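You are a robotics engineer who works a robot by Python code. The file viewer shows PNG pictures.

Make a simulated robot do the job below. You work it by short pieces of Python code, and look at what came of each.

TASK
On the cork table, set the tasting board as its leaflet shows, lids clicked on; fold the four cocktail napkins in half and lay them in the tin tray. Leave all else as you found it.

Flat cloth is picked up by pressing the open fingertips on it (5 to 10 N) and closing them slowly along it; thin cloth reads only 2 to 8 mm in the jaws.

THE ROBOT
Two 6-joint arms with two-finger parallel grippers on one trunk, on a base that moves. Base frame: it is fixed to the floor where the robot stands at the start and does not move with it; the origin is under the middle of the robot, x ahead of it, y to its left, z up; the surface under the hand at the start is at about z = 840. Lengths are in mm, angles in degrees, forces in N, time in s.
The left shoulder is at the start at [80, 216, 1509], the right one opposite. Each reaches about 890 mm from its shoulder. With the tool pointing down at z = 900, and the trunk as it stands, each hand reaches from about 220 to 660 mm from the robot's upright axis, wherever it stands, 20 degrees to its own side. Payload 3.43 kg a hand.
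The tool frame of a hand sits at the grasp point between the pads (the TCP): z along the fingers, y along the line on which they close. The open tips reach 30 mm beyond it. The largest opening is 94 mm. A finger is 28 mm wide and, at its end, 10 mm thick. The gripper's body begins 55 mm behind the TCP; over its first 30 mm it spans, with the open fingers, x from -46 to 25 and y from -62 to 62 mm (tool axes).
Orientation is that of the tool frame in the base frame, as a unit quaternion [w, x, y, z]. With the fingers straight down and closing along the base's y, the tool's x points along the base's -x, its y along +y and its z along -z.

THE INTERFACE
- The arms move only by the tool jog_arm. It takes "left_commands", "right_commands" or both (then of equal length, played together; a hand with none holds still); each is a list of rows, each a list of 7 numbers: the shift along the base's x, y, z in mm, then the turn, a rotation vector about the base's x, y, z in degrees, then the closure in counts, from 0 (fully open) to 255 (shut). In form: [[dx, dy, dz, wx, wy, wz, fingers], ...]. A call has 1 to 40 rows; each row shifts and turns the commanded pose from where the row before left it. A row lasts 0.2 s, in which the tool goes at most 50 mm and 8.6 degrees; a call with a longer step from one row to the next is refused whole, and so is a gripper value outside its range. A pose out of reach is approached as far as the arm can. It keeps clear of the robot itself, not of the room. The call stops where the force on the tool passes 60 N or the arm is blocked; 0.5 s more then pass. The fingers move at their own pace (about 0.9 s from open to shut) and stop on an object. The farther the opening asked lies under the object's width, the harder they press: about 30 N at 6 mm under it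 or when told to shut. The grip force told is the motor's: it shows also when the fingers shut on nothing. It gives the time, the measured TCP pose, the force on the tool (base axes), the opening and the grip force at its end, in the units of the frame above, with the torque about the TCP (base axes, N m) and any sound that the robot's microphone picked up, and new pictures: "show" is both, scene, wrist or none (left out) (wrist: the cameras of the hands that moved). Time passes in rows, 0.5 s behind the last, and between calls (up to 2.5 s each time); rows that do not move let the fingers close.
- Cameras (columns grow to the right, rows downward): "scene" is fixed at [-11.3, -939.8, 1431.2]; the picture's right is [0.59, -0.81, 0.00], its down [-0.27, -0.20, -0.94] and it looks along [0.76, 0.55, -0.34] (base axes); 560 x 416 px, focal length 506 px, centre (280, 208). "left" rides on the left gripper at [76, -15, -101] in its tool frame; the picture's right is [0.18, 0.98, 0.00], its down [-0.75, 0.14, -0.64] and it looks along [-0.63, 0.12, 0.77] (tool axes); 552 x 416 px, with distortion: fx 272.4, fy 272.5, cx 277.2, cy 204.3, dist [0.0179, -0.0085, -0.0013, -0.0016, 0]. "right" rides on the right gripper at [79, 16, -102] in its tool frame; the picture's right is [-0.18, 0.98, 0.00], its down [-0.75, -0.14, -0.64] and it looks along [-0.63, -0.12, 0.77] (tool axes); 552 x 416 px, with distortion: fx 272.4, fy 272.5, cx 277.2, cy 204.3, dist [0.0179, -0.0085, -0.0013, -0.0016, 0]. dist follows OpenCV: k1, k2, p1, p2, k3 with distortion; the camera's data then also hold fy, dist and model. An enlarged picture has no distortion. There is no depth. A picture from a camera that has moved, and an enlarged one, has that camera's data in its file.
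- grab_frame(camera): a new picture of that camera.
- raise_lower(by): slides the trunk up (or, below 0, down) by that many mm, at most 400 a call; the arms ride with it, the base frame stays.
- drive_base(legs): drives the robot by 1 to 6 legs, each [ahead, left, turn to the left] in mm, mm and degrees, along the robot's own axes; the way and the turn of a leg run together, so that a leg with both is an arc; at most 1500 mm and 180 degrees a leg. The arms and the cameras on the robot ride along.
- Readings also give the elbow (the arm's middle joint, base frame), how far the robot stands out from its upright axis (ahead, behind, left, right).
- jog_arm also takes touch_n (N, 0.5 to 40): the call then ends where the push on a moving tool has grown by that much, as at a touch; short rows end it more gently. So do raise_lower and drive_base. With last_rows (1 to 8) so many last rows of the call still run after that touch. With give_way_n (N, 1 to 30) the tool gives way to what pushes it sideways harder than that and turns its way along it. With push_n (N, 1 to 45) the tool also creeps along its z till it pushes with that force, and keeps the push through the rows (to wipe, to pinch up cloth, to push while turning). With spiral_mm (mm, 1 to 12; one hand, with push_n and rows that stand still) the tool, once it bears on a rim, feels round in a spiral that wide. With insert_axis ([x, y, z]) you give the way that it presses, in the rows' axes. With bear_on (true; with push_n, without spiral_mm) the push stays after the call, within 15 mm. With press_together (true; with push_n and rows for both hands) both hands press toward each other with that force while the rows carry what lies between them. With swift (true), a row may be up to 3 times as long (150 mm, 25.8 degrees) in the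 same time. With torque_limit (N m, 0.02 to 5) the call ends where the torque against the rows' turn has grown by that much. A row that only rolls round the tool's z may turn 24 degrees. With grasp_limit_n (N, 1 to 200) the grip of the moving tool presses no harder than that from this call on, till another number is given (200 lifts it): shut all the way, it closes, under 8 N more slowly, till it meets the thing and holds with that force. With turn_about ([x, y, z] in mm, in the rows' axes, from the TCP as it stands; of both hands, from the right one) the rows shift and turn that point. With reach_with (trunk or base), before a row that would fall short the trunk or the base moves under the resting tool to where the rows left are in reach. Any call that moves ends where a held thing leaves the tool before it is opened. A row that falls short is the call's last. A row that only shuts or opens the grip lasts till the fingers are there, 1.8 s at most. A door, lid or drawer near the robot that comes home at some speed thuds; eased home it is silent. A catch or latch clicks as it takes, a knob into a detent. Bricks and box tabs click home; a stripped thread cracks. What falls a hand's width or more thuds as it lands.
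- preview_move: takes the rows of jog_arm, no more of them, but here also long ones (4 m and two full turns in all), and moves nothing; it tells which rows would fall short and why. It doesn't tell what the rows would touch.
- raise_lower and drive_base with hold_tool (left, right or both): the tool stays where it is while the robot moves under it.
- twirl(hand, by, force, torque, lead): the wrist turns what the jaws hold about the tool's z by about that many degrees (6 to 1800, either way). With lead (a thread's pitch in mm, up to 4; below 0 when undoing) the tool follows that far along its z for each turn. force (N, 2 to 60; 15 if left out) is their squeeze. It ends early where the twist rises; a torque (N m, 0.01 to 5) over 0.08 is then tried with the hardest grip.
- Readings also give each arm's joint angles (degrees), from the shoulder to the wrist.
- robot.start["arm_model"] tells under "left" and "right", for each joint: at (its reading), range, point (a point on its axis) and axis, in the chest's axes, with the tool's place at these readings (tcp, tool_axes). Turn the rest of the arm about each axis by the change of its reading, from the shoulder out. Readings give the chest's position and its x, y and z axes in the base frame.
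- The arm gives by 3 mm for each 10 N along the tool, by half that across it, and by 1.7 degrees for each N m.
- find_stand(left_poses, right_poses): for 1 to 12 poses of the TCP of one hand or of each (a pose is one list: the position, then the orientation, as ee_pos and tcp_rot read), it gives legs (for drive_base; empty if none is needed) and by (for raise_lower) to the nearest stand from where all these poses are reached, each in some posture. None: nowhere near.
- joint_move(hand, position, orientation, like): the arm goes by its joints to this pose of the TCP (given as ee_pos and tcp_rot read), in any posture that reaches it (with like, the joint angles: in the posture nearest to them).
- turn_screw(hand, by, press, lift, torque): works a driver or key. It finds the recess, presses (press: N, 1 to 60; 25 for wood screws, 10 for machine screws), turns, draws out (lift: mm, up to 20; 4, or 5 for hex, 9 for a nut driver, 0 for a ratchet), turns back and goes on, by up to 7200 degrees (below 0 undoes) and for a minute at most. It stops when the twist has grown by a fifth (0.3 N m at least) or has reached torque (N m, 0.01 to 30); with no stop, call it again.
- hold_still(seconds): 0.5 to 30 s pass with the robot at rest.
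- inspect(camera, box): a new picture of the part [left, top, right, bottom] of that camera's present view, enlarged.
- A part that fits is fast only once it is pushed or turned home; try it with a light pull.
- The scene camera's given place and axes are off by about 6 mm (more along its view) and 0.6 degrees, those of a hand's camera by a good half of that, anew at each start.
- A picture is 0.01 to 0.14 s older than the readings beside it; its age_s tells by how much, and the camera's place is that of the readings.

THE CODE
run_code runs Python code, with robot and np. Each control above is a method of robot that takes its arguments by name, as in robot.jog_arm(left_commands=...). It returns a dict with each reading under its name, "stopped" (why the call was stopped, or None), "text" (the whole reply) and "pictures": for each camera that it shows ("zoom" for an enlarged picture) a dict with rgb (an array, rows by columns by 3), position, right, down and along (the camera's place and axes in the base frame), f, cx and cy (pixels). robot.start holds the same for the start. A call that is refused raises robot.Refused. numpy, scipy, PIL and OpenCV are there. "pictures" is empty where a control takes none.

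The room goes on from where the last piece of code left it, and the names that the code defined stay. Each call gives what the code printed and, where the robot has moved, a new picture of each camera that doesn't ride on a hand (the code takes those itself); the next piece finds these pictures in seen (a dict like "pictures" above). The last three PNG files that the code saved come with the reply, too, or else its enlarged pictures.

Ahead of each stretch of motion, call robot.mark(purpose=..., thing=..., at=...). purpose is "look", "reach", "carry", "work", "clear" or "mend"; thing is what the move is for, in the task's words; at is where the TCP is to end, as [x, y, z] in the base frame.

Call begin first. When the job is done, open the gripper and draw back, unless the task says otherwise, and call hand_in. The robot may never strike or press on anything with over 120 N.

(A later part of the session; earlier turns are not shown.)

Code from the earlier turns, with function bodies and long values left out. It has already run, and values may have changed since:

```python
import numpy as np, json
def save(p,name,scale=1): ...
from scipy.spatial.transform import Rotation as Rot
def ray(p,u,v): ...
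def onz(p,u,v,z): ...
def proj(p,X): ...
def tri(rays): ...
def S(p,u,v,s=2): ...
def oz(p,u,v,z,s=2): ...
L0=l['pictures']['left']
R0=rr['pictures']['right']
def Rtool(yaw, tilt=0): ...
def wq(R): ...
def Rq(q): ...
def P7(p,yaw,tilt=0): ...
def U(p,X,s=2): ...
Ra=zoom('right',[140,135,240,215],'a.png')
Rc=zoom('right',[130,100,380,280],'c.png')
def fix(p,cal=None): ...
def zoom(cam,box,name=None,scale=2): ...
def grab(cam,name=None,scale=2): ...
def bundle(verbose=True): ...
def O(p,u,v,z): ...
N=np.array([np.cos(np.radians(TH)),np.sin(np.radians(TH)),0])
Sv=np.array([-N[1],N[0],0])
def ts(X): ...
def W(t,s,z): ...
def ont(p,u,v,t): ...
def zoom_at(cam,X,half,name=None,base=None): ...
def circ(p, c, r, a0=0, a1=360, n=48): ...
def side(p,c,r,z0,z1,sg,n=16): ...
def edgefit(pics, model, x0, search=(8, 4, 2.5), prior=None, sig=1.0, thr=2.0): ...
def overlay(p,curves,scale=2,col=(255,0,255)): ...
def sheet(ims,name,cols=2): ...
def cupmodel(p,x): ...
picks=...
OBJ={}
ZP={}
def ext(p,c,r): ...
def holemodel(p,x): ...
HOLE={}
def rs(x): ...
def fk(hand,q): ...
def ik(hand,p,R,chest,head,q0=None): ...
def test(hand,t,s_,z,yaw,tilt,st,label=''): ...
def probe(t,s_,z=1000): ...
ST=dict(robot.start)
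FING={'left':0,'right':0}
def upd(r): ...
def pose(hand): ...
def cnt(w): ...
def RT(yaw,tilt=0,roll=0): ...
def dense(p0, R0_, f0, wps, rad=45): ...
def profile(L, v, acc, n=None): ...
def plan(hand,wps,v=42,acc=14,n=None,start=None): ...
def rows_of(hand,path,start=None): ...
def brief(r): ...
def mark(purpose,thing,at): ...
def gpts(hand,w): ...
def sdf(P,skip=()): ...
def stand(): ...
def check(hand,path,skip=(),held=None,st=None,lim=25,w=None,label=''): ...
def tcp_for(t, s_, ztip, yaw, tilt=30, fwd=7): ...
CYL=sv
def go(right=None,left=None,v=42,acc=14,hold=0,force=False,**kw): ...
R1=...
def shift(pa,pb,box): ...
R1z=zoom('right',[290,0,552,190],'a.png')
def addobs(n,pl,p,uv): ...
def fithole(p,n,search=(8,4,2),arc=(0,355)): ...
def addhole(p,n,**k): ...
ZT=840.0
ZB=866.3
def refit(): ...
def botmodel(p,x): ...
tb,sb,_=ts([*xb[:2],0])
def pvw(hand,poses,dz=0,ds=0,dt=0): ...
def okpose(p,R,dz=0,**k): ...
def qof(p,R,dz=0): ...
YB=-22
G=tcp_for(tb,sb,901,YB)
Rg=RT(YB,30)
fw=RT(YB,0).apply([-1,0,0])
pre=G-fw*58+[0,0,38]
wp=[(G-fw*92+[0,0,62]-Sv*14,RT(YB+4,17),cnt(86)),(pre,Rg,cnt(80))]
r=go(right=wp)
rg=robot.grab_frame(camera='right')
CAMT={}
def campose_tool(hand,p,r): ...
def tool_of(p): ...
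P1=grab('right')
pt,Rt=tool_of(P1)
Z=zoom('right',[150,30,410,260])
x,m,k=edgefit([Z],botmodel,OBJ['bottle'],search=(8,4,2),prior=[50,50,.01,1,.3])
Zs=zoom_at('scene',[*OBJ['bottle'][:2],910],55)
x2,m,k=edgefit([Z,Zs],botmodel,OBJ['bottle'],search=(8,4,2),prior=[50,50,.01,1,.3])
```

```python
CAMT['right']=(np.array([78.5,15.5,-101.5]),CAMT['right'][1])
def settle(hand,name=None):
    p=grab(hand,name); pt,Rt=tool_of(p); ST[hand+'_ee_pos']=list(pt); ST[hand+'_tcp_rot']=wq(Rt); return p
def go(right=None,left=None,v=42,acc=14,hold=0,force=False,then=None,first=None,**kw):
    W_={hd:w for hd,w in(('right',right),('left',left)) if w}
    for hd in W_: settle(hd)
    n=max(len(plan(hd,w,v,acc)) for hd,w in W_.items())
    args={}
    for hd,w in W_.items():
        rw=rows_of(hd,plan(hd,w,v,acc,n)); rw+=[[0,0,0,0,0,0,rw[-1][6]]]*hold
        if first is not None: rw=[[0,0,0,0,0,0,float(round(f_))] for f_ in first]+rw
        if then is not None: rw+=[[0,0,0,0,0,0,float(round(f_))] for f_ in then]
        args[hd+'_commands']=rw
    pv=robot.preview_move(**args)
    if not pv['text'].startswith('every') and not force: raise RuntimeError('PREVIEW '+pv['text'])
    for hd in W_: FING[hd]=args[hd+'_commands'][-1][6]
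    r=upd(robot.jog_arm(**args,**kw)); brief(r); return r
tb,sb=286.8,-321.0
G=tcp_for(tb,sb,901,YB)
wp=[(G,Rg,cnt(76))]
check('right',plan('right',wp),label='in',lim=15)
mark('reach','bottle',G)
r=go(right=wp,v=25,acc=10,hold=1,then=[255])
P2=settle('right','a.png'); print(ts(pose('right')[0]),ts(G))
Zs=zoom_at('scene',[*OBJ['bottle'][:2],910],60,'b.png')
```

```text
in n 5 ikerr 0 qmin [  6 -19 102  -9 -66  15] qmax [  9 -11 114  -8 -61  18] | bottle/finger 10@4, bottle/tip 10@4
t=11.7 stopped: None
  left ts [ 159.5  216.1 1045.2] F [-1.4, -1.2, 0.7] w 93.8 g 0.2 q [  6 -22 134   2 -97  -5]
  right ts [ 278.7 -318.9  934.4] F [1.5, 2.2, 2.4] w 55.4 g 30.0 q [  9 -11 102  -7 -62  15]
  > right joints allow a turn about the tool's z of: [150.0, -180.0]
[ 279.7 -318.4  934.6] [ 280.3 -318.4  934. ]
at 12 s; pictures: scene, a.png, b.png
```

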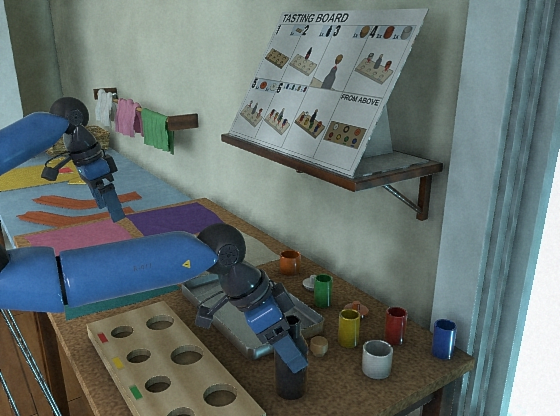

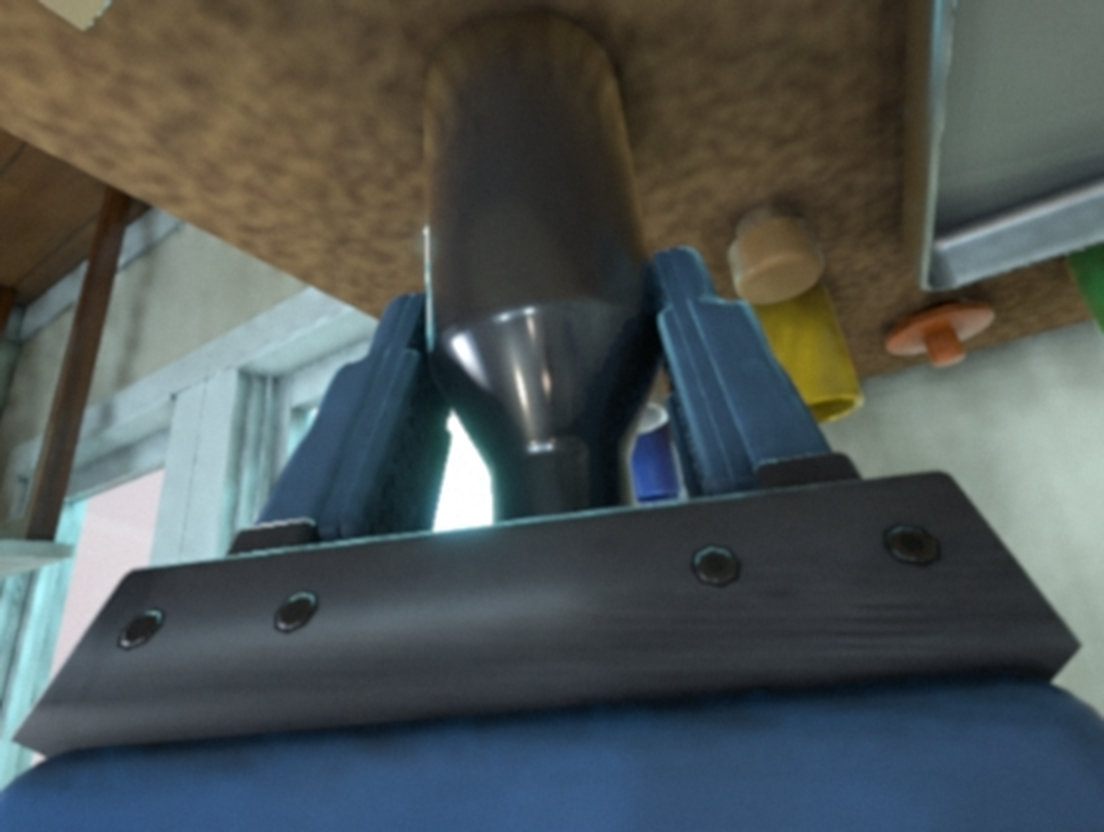

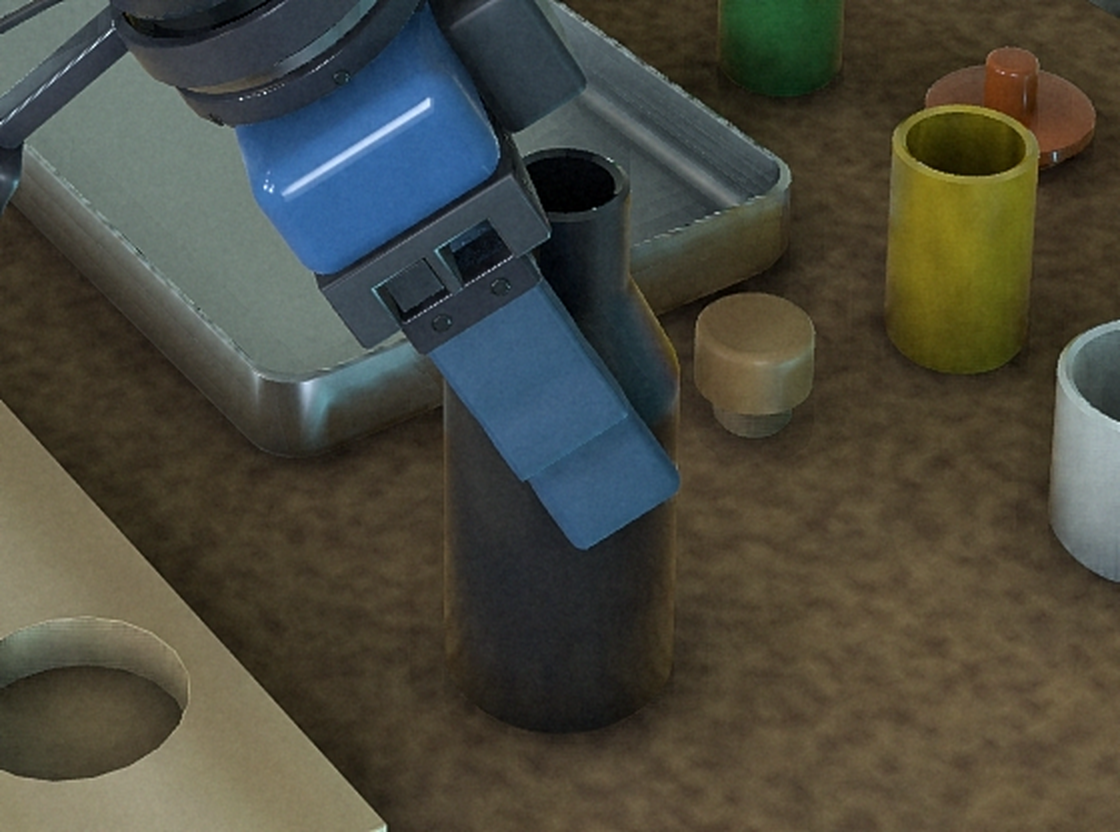

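```python
md=lambda p,x:[circ(p,[*x[:2],ZT],27.9,-75,75,30),side(p,x[:2],27.9,ZT+6,ZT+45,1),side(p,x[:2],27.9,ZT+6,ZT+45,-1)]
x,m,k=edgefit([Zs],md,OBJ['bottle'][:2],search=(6,3,2)); print('scene now',ts([*x,0]),m)
x0_,m,k=edgefit([ZP['bottle']],md,OBJ['bottle'][:2],search=(6,3,2)); print('scene before',ts([*x0_,0]),m)
Z=zoom('right',[170,0,370,150]); xh,m,k=edgefit([Z],md,OBJ['bottle'][:2],search=(6,3,2)); print('hand',ts([*xh,0]),m)
p,R=pose('right'); HELD=R.inv().apply(np.r_[(x+xh)/2,ZT]-p); UP=R.inv().apply([0,0,1]); print(HELD,UP.round(3).tolist())
# centred between the pads
HELD[1]=HELD[1]*0.5
def tcp_at(X,R): return np.asarray(X,float)-R.apply(HELD)
def heldpts(r,hh):
    e1=np.array([0,1.,0]); e2=np.cross(UP,e1)
    return np.array([HELD+UP*z+r*(np.cos(a_)*e1+np.sin(a_)*e2) for z in np.linspace(0,hh,4) for a_ in np.linspace(0,6.28,12)])
Rh=RT(0,30); Hh=np.r_[HOLE['bottle'][:2],ZB+7]; T=tcp_at(Hh,Rh)
wp=[(p+[0,0,52]-N*5,Rg,255,30),(T+[0,0,22]+N*10-Sv*15,Rh,255,20),(T,Rh,255)]
check('right',plan('right',wp),skip=('bottle',),held=heldpts(28,80),w=56,label='carry',lim=25)
mark('carry','bottle',T-[0,0,21])
r=go(right=wp,v=36,acc=10,hold=1)
P3=settle('right','a.png'); print(ts(pose('right')[0]),ts(T))
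Zs=zoom_at('scene',[*HOLE['bottle'][:2],890],40,'b.png')
Z=zoom('right',[170,0,370,150],'c.png')
```

```text
scene now [ 287.9 -319.6    0. ] 0.4596822450186421
scene before [ 288.1 -320.8    0. ] 0.4422486202764214
hand [ 287.6 -321.3    0. ] 0.2967006037740161
[40.   1.  86.2] [-0.498, 0.001, -0.867]
carry n 9 ikerr 0 qmin [-23 -30 103 -13 -70  13] qmax [  9 -11 124  -6 -63  27] | table/held 6@0, board/held 6@8
t=14.4 stopped: None
  left ts [ 159.6  216.1 1045.2] F [-1.3, -1.0, 0.6] w 93.8 g 0.1 q [  6 -22 134   2 -97  -5]
  right ts [ 158.  -170.7  967.8] F [0.5, 0.1, 0.5] w 55.4 g 29.6 q [-23 -31 122 -13 -64  27]
  > right joints allow a turn about the tool's z of: [140.0, -200.0]
[ 158.8 -171.1  966.9] [ 159.  -170.   967.9]
at 14 s; pictures: scene, a.png, b.png, c.png
```

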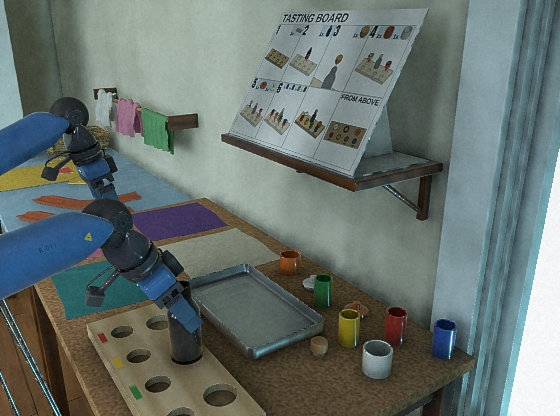

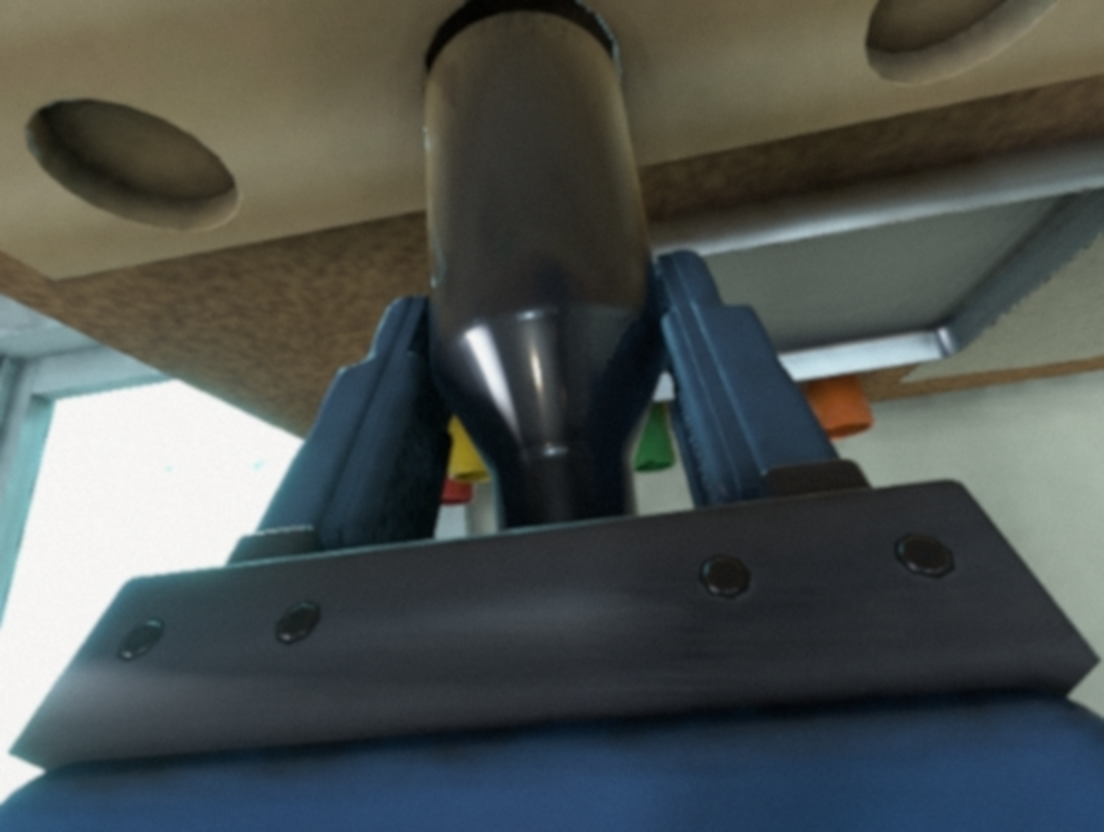

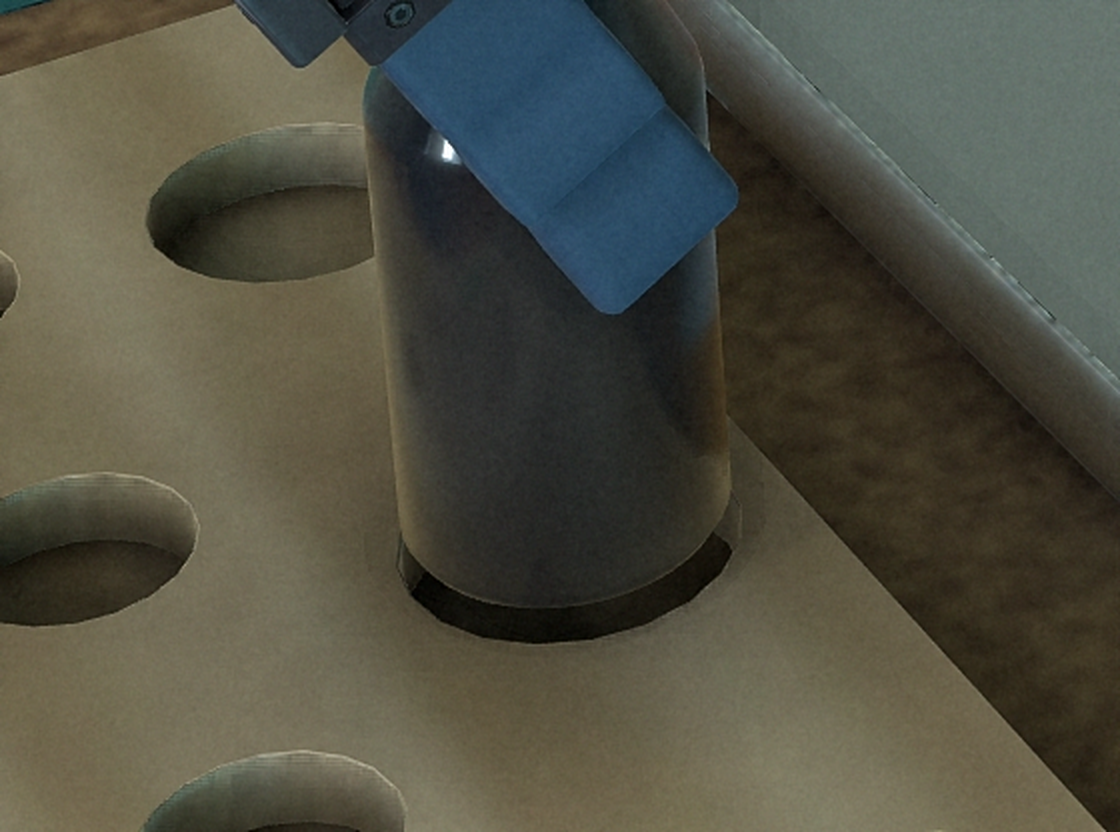

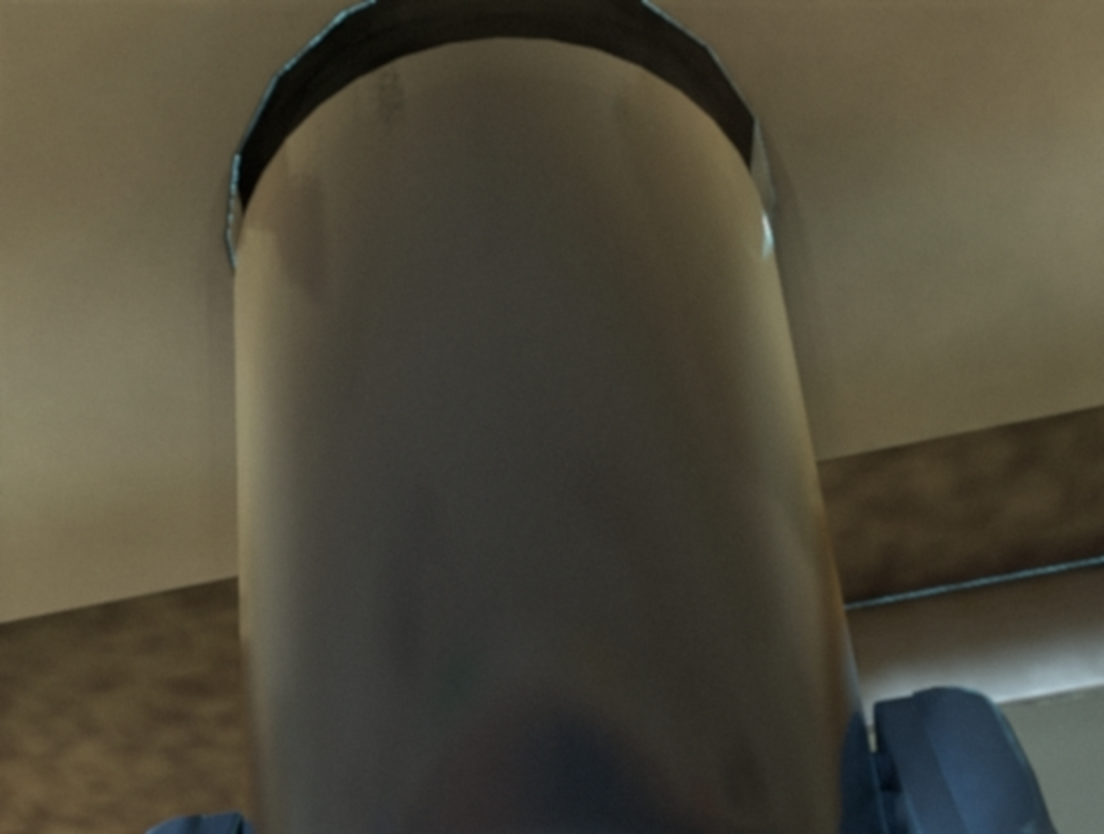

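```python
def relfit(pics,hole_xy,rh,zh,ro,zo,obj_xy,hs=30,arc_h=(-85,85),arc_o=(-75,75),name='a.png',search=(5,3,2),sidez=4):
    # per picture a free hole position; shared offset and height of the held part
    n=len(pics); ids={id(p['rgb']):k for k,p in enumerate(pics)}
    def md(p,x):
        k=ids[id(p['rgb'])]; hc=x[5+2*k:7+2*k]; oc=hc+x[:2]
        cv=[circ(p,[*hc,zh],x[3],*arc_h,40),circ(p,[*oc,x[2]],x[4],*arc_o,36)]
        if hs: cv+=[side(p,oc,x[4],x[2]+sidez,x[2]+hs,1,10),side(p,oc,x[4],x[2]+sidez,x[2]+hs,-1,10)]
        return cv
    x0=[*(np.asarray(obj_xy)-hole_xy),zo,rh,ro]+list(hole_xy)*n
    x,m,k=edgefit(pics,md,x0,search=search,prior=[9,9,3,.3,.3]+[9]*(2*n))
    d_=np.r_[x[:2],0]; print('offset t,s: %.2f %.2f'%(d_@N,d_@Sv),'gap %.1f'%(x[2]-zh),'rh %.2f ro %.2f'%(x[3],x[4]),'res %.2f'%m,[np.round(ts([*x[5+2*k:7+2*k],0])[:2],1).tolist() for k in range(n)])
    sheet([overlay(p,md(fix(p),x),1.5) for p in pics],name); return d_,x[2]-zh
p,R=pose('right'); B=p+R.apply(HELD); print(ts(B))
d_,gap=relfit([Zs,Z],HOLE['bottle'][:2],29.1,ZB,27.9,B[2],B[:2],hs=40)
```

```text
[ 167.4 -170.4  872.3]
offset t,s: -0.46 -0.41 gap 7.1 rh 28.85 ro 28.06 res 0.36 [[166.9, -169.7], [168.6, -169.9]]
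at 14 s; pictures: a.png
```

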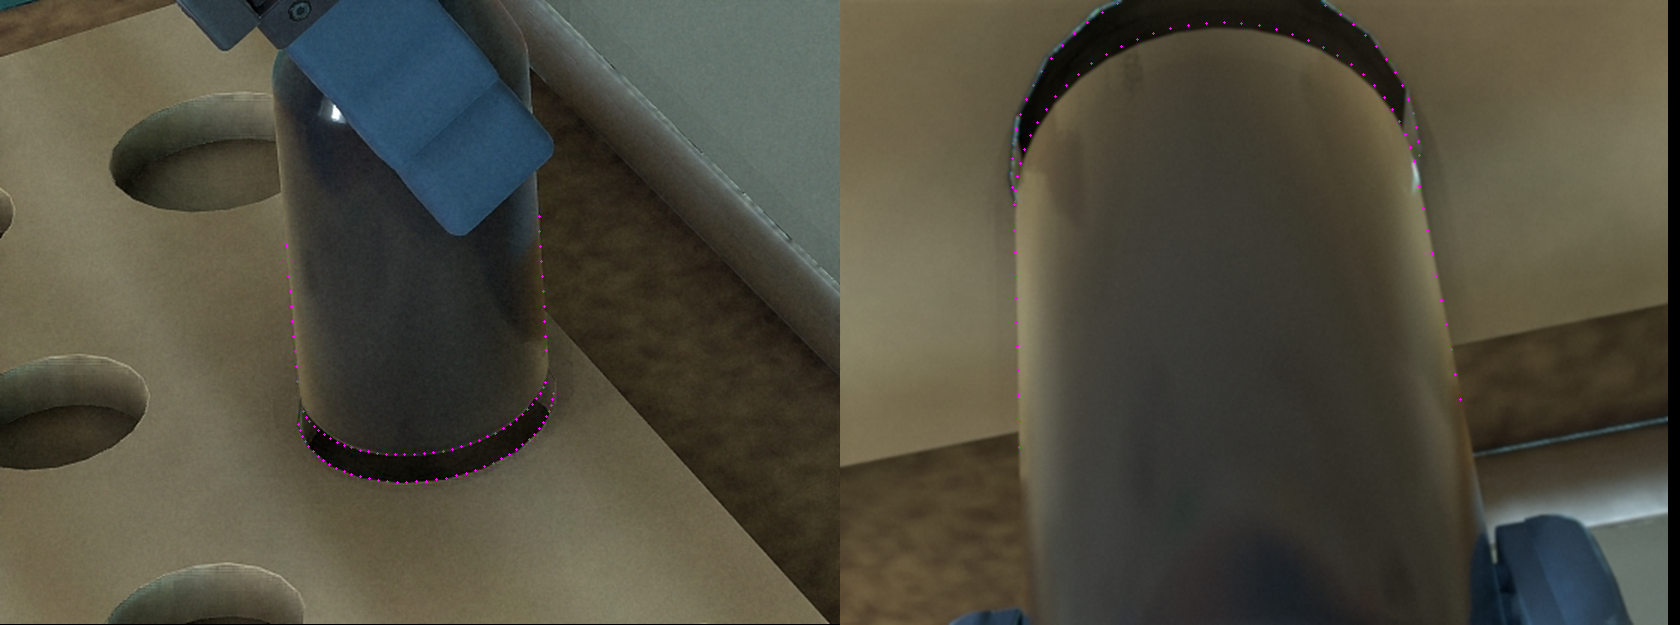

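```python
def jog(hand,rows,**kw):
    rows=[[float(x) for x in rw] for rw in rows]; r=upd(robot.jog_arm(**{hand+'_commands':rows},**kw)); FING[hand]=rows[-1][6]; brief(r); return r
def lower(d_,depth,touch=7,step=4,**kw):
    n=int(np.ceil(depth/step)); f_=FING['right']
    rows=[[-d_[0] if k==0 else 0,-d_[1] if k==0 else 0,-depth/n,0,0,0,f_] for k in range(n)]
    return jog('right',rows,touch_n=touch,**kw)
z0=pose('right')[0][2]
mark('carry','bottle',pose('right')[0]-[0,0,21])
r=lower(d_,23.5)
settle('right'); print('down',z0-pose('right')[0][2])
Zs=zoom_at('scene',[*HOLE['bottle'][:2],890],40,'b.png')
```

```text
t=16.3 stopped: stopped in row 6 (right hand): the force on the tool changed by as much as was asked; the commanded pose now lies on the row's line, as far along as the tool got
  left ts [ 159.8  216.1 1045.1] F [-1.0, -0.8, 0.7] w 93.8 g 0.1 q [  6 -22 134   2 -97  -5]
  right ts [ 159.  -170.4  948.5] F [0.3, -0.5, -3.9] w 55.4 g 30.0 q [-23 -30 118 -13 -60  28]
  > right joints allow a turn about the tool's z of: [140.0, -200.0]
  > stopped in row 6 (right hand): the force on the tool changed by as much as was asked; the commanded pose now lies on the row's line, as far along as the tool got
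down 19.336598208302462
at 16 s; pictures: scene, b.png
```

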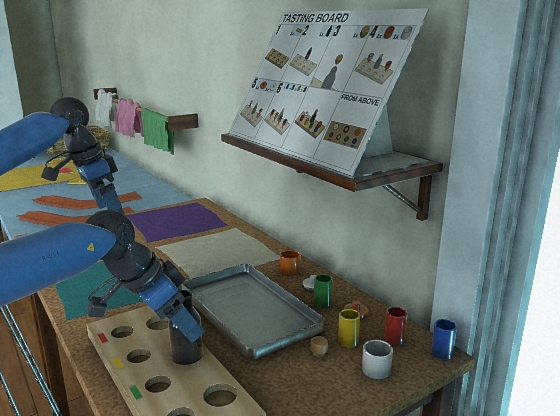

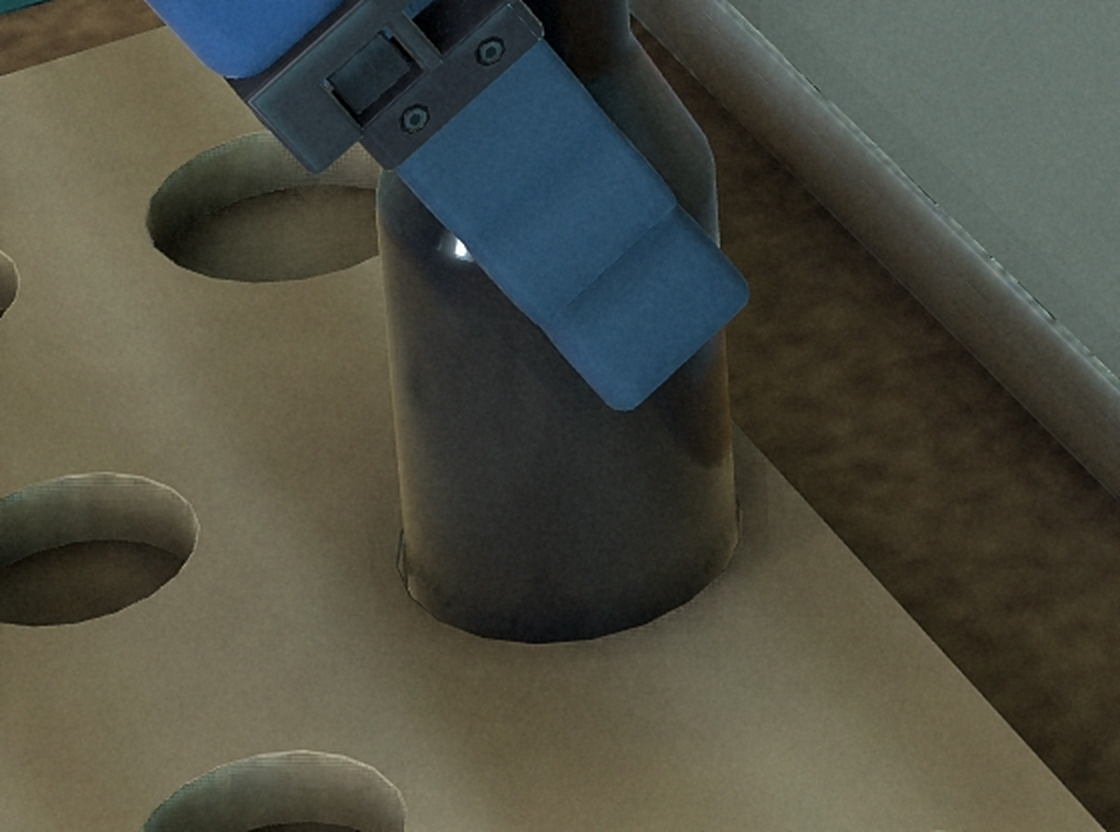

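```python
tH,sH,_=ts([*HOLE['bottle'][:2],0])
CYL['bottle']=[(tH,sH,28.2,852,937),(tH,sH,22,937,950),(tH,sH,16,950,987)]
def corkmodel(p,x):
    c=x[:2]; z=x[2]
    return [circ(p,[*c,z+x[3]-.4],x[4]-.4,105,255,20),circ(p,[*c,z+x[5]],x[4],-75,75,24),side(p,c,x[4],z+13,z+25,1,8),side(p,c,x[4],z+13,z+25,-1,8),circ(p,[*c,z],x[6],-70,70,18)]
xc,m,k=edgefit([ZP['cork']],corkmodel,[*OBJ['cork'][:2],ZT,28,16,11.3,10.8],search=(6,3,2),prior=[50,50,.01,2,1,2,1]); print(xc,m,ts([*xc[:2],0])); OBJ['cork']=xc
tc,sc,_=ts([*xc[:2],0]); YC=-4
G=tcp_for(tc,sc,853.5,YC,fwd=6); Rg=RT(YC,30); fw=RT(YC,0).apply([-1,0,0]); pre=G-fw*35+[0,0,45]
p,R=pose('right')
wp=[(p+[0,0,88]-N*22,R,cnt(80),35),(W(255,-245,1025),Rg,cnt(65),60),(pre,Rg,cnt(48))]
FING['right']=cnt(80)
check('right',plan('right',wp),label='to cork',lim=25)
mark('clear','bottle',wp[0][0])
r=jog('right',[[0,0,0,0,0,0,cnt(80)]])
mark('reach','stopper',G)
r=go(right=wp,hold=1)
P=settle('right','a.png'); print(ts(pose('right')[0]),ts(pre))
Z=zoom_at('right',[*xc[:2],855],60,base=P)
x,m,k=edgefit([Z],corkmodel,xc,search=(10,5,2),prior=[50,50,.01,.3,.2,.3,.3]); print(x,m,ts([*x[:2],0])); overlay(Z,corkmodel(fix(Z),x)).save('b.png')
```

```text
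[ 681.5 -530.4  840.    29.    16.    12.     9.5] 0.13252261366976406 [ 387.1 -271.7    0. ]
to cork n 12 ikerr 0 qmin [-25 -33  92 -13 -75   0] qmax [  5  -2 133   0 -60  28] | bottle/tip 10@0, bottle/finger 13@0, bottle/body 23@0
t=17.0 stopped: None
  left ts [ 159.6  216.2 1045.1] F [-1.2, -1.0, 0.4] w 93.8 g 0.1 q [  6 -22 134   2 -97  -5]
  right ts [ 158.2 -169.7  948.3] F [1.1, -0.2, -1.5] w 80.2 g 0.1 q [-24 -30 118 -14 -60  28]
  > right joints allow a turn about the tool's z of: [140.0, -200.0]
t=19.9 stopped: None
  left ts [ 159.6  216.2 1045.1] F [-1.1, -1.5, 0.4] w 93.8 g 0.1 q [  6 -22 134   2 -97  -5]
  right ts [ 345.5 -269.1  932.8] F [-0.4, 1.5, -1.2] w 48.3 g 0.1 q [  5  -2  93   0 -61   0]
  > right joints allow a turn about the tool's z of: [170.0, -170.0]
[ 345.8 -269.1  932.7] [ 346.2 -268.8  931.5]
[ 681.  -530.7  840.    28.4   14.9   12.     9.5] 0.24294577746582335 [ 386.8 -272.1    0. ]
at 20 s; pictures: scene, a.png, b.png
```

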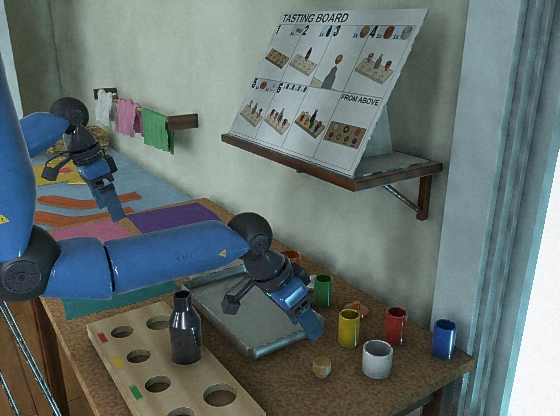

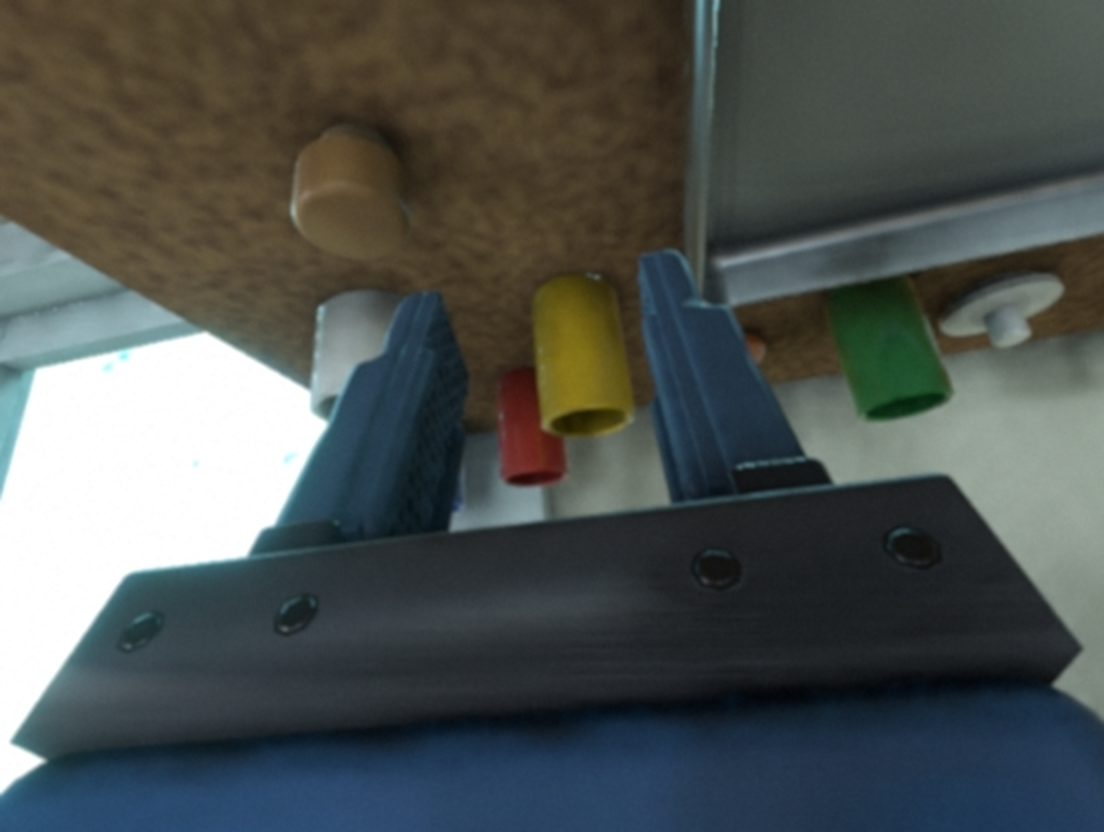

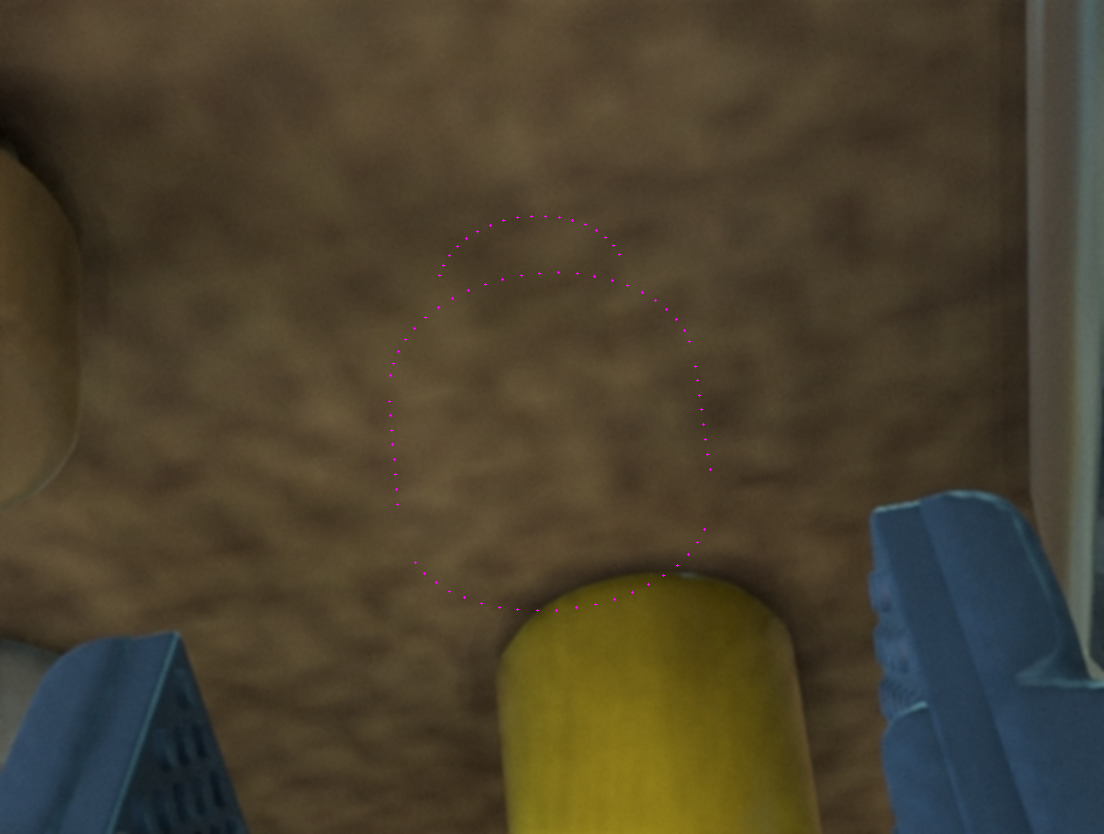

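```python
X=O(P,350,200,ZT+24); print(ts(X))
Z=zoom_at('right',[*X[:2],855],60,base=P); Zs=zoom_at('scene',[*X[:2],855],35)
x,m,k=edgefit([Zs],corkmodel,[*X[:2],ZT,29,16,12,10.8],search=(25,12,5,2),prior=[50,50,.01,.3,.2,.3,.3]); print('scene',x,m,ts([*x[:2],0]))
xh,m,k=edgefit([Z],corkmodel,x,search=(10,5,2),prior=[50,50,.01,.3,.2,.3,.3]); print('hand',xh,m,ts([*xh[:2],0]))
sheet([overlay(Zs,corkmodel(fix(Zs),x),1.5),overlay(Z,corkmodel(fix(Z),xh),1.5)],'a.png')
S2=zoom('scene',[260,240,470,400]); ims=[]
cv=[]
for n in picks: cv+=cupmodel(fix(S2),OBJ[n])
overlay(S2,cv).save('b.png')
```

```text
[ 347.3 -319.4  864. ]
scene [ 632.7 -566.4  840.    28.8   16.1   12.     9.5] 0.22663938896866137 [ 353.2 -322.     0. ]
hand [ 632.6 -566.1  840.    28.2   15.8   11.1    9.8] 0.2584741280245406 [ 353.  -321.7    0. ]
at 20 s; pictures: a.png, b.png
```

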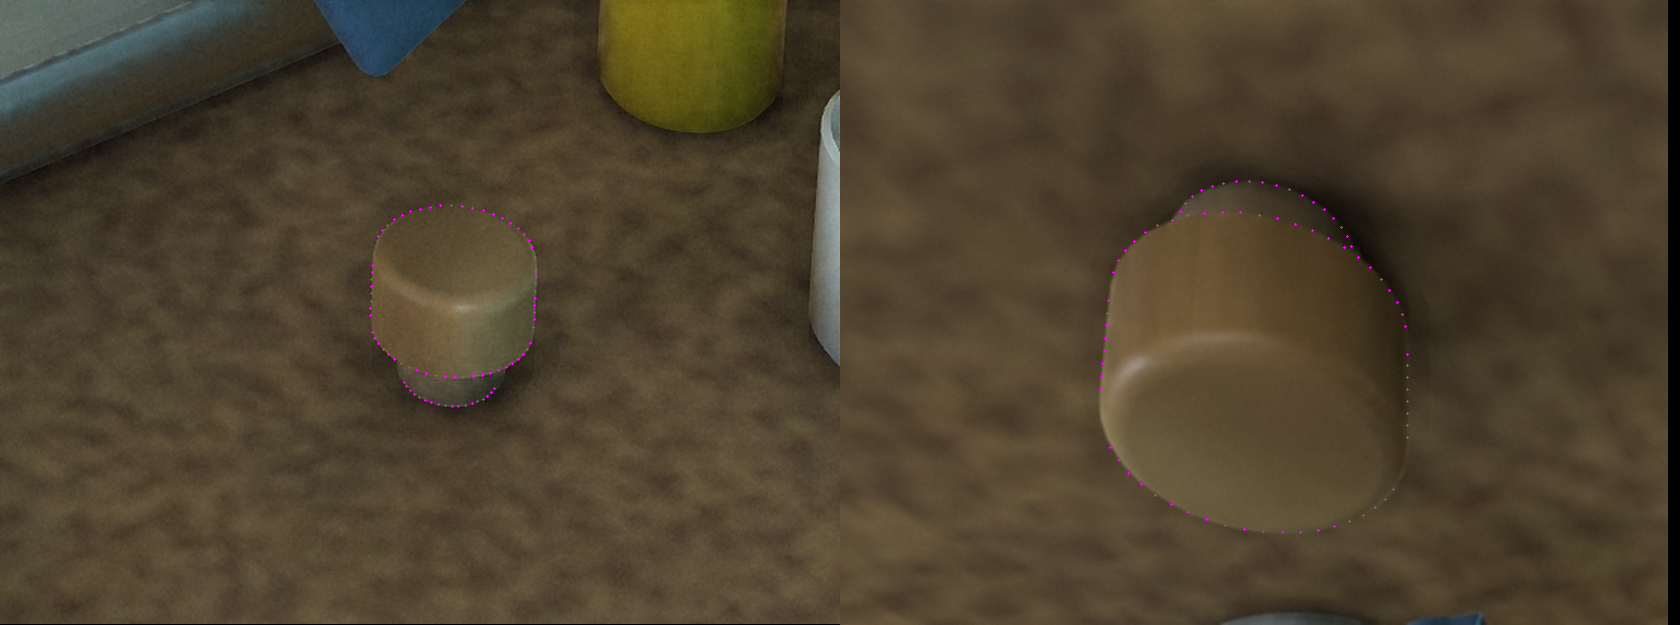

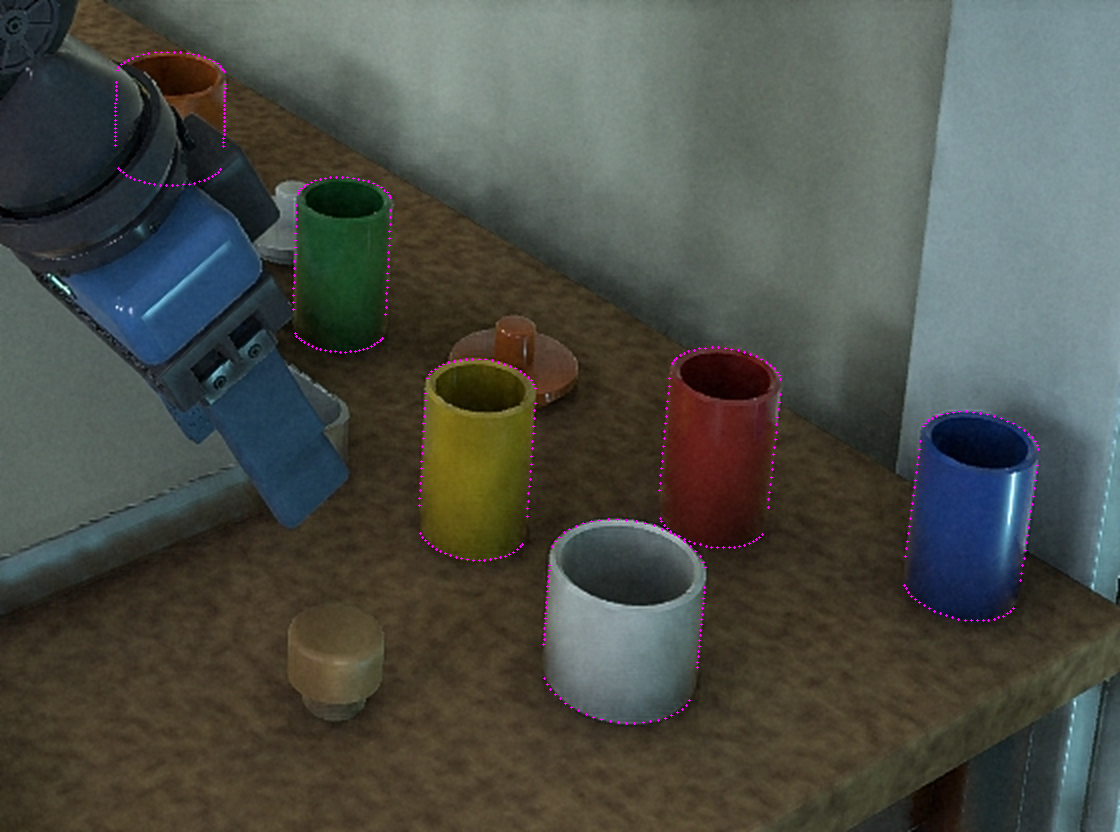

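```python
OBJ['cork']=(x+xh)/2; tc,sc,_=ts([*OBJ['cork'][:2],0]); CYL['cork']=[(tc,sc,16,840,869)]
YC=-10; G=tcp_for(tc,sc,853.5,YC,fwd=6); Rg=RT(YC,30); fw=RT(YC,0).apply([-1,0,0])
wp=[(G-fw*8+[0,0,30],Rg,cnt(50),18),(G,Rg,cnt(50))]
check('right',plan('right',wp,25,9),label='in',lim=15)
mark('reach','stopper',G)
r=go(right=wp,v=25,acc=9,hold=1,then=[255])
P=settle('right','a.png'); print(ts(pose('right')[0]),ts(G))
Z=zoom_at('right',[*OBJ['cork'][:2],855],60,base=P); Zs=zoom_at('scene',[*OBJ['cork'][:2],855],35,'c.png')
cm2=lambda p,x:[circ(p,[*x[:2],x[2]+11.3],15.8,-60,60,24),circ(p,[*x[:2],x[2]],9.8,-60,60,18),circ(p,[*x[:2],x[2]+27.8],15.4,130,230,20)]
xh,m,k=edgefit([Z],cm2,[*OBJ['cork'][:2],ZT],search=(8,4,2),prior=[50,50,.01]); print('hand',xh,m,ts([*xh[:2],0])); overlay(Z,cm2(fix(Z),xh)).save('b.png')
```

```text
in n 7 ikerr 0 qmin [  5  -2  81   0 -60  -1] qmax [ 11   0  92   1 -52   0] | cork/tip 9@6, cork/finger 12@6, table/tip 12@6
t=22.5 stopped: None
  left ts [ 158.9  218.5 1044.8] F [-1.3, -0.9, -0.5] w 93.8 g 0.0 q [  6 -22 134   2 -97  -5]
  right ts [ 357.9 -318.8  901.8] F [14.6, -0.5, 23.0] w 0.0 g 23.2 q [ 11   0  83   0 -51  -1]
  > right joints allow a turn about the tool's z of: [170.0, -170.0]
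[ 358.2 -319.   902.1] [ 347.2 -320.8  886.5]
hand [ 632.4 -567.8  840. ] 0.6072765741756296 [ 353.4 -323.3    0. ]
at 23 s; pictures: scene, a.png, c.png, b.png
```

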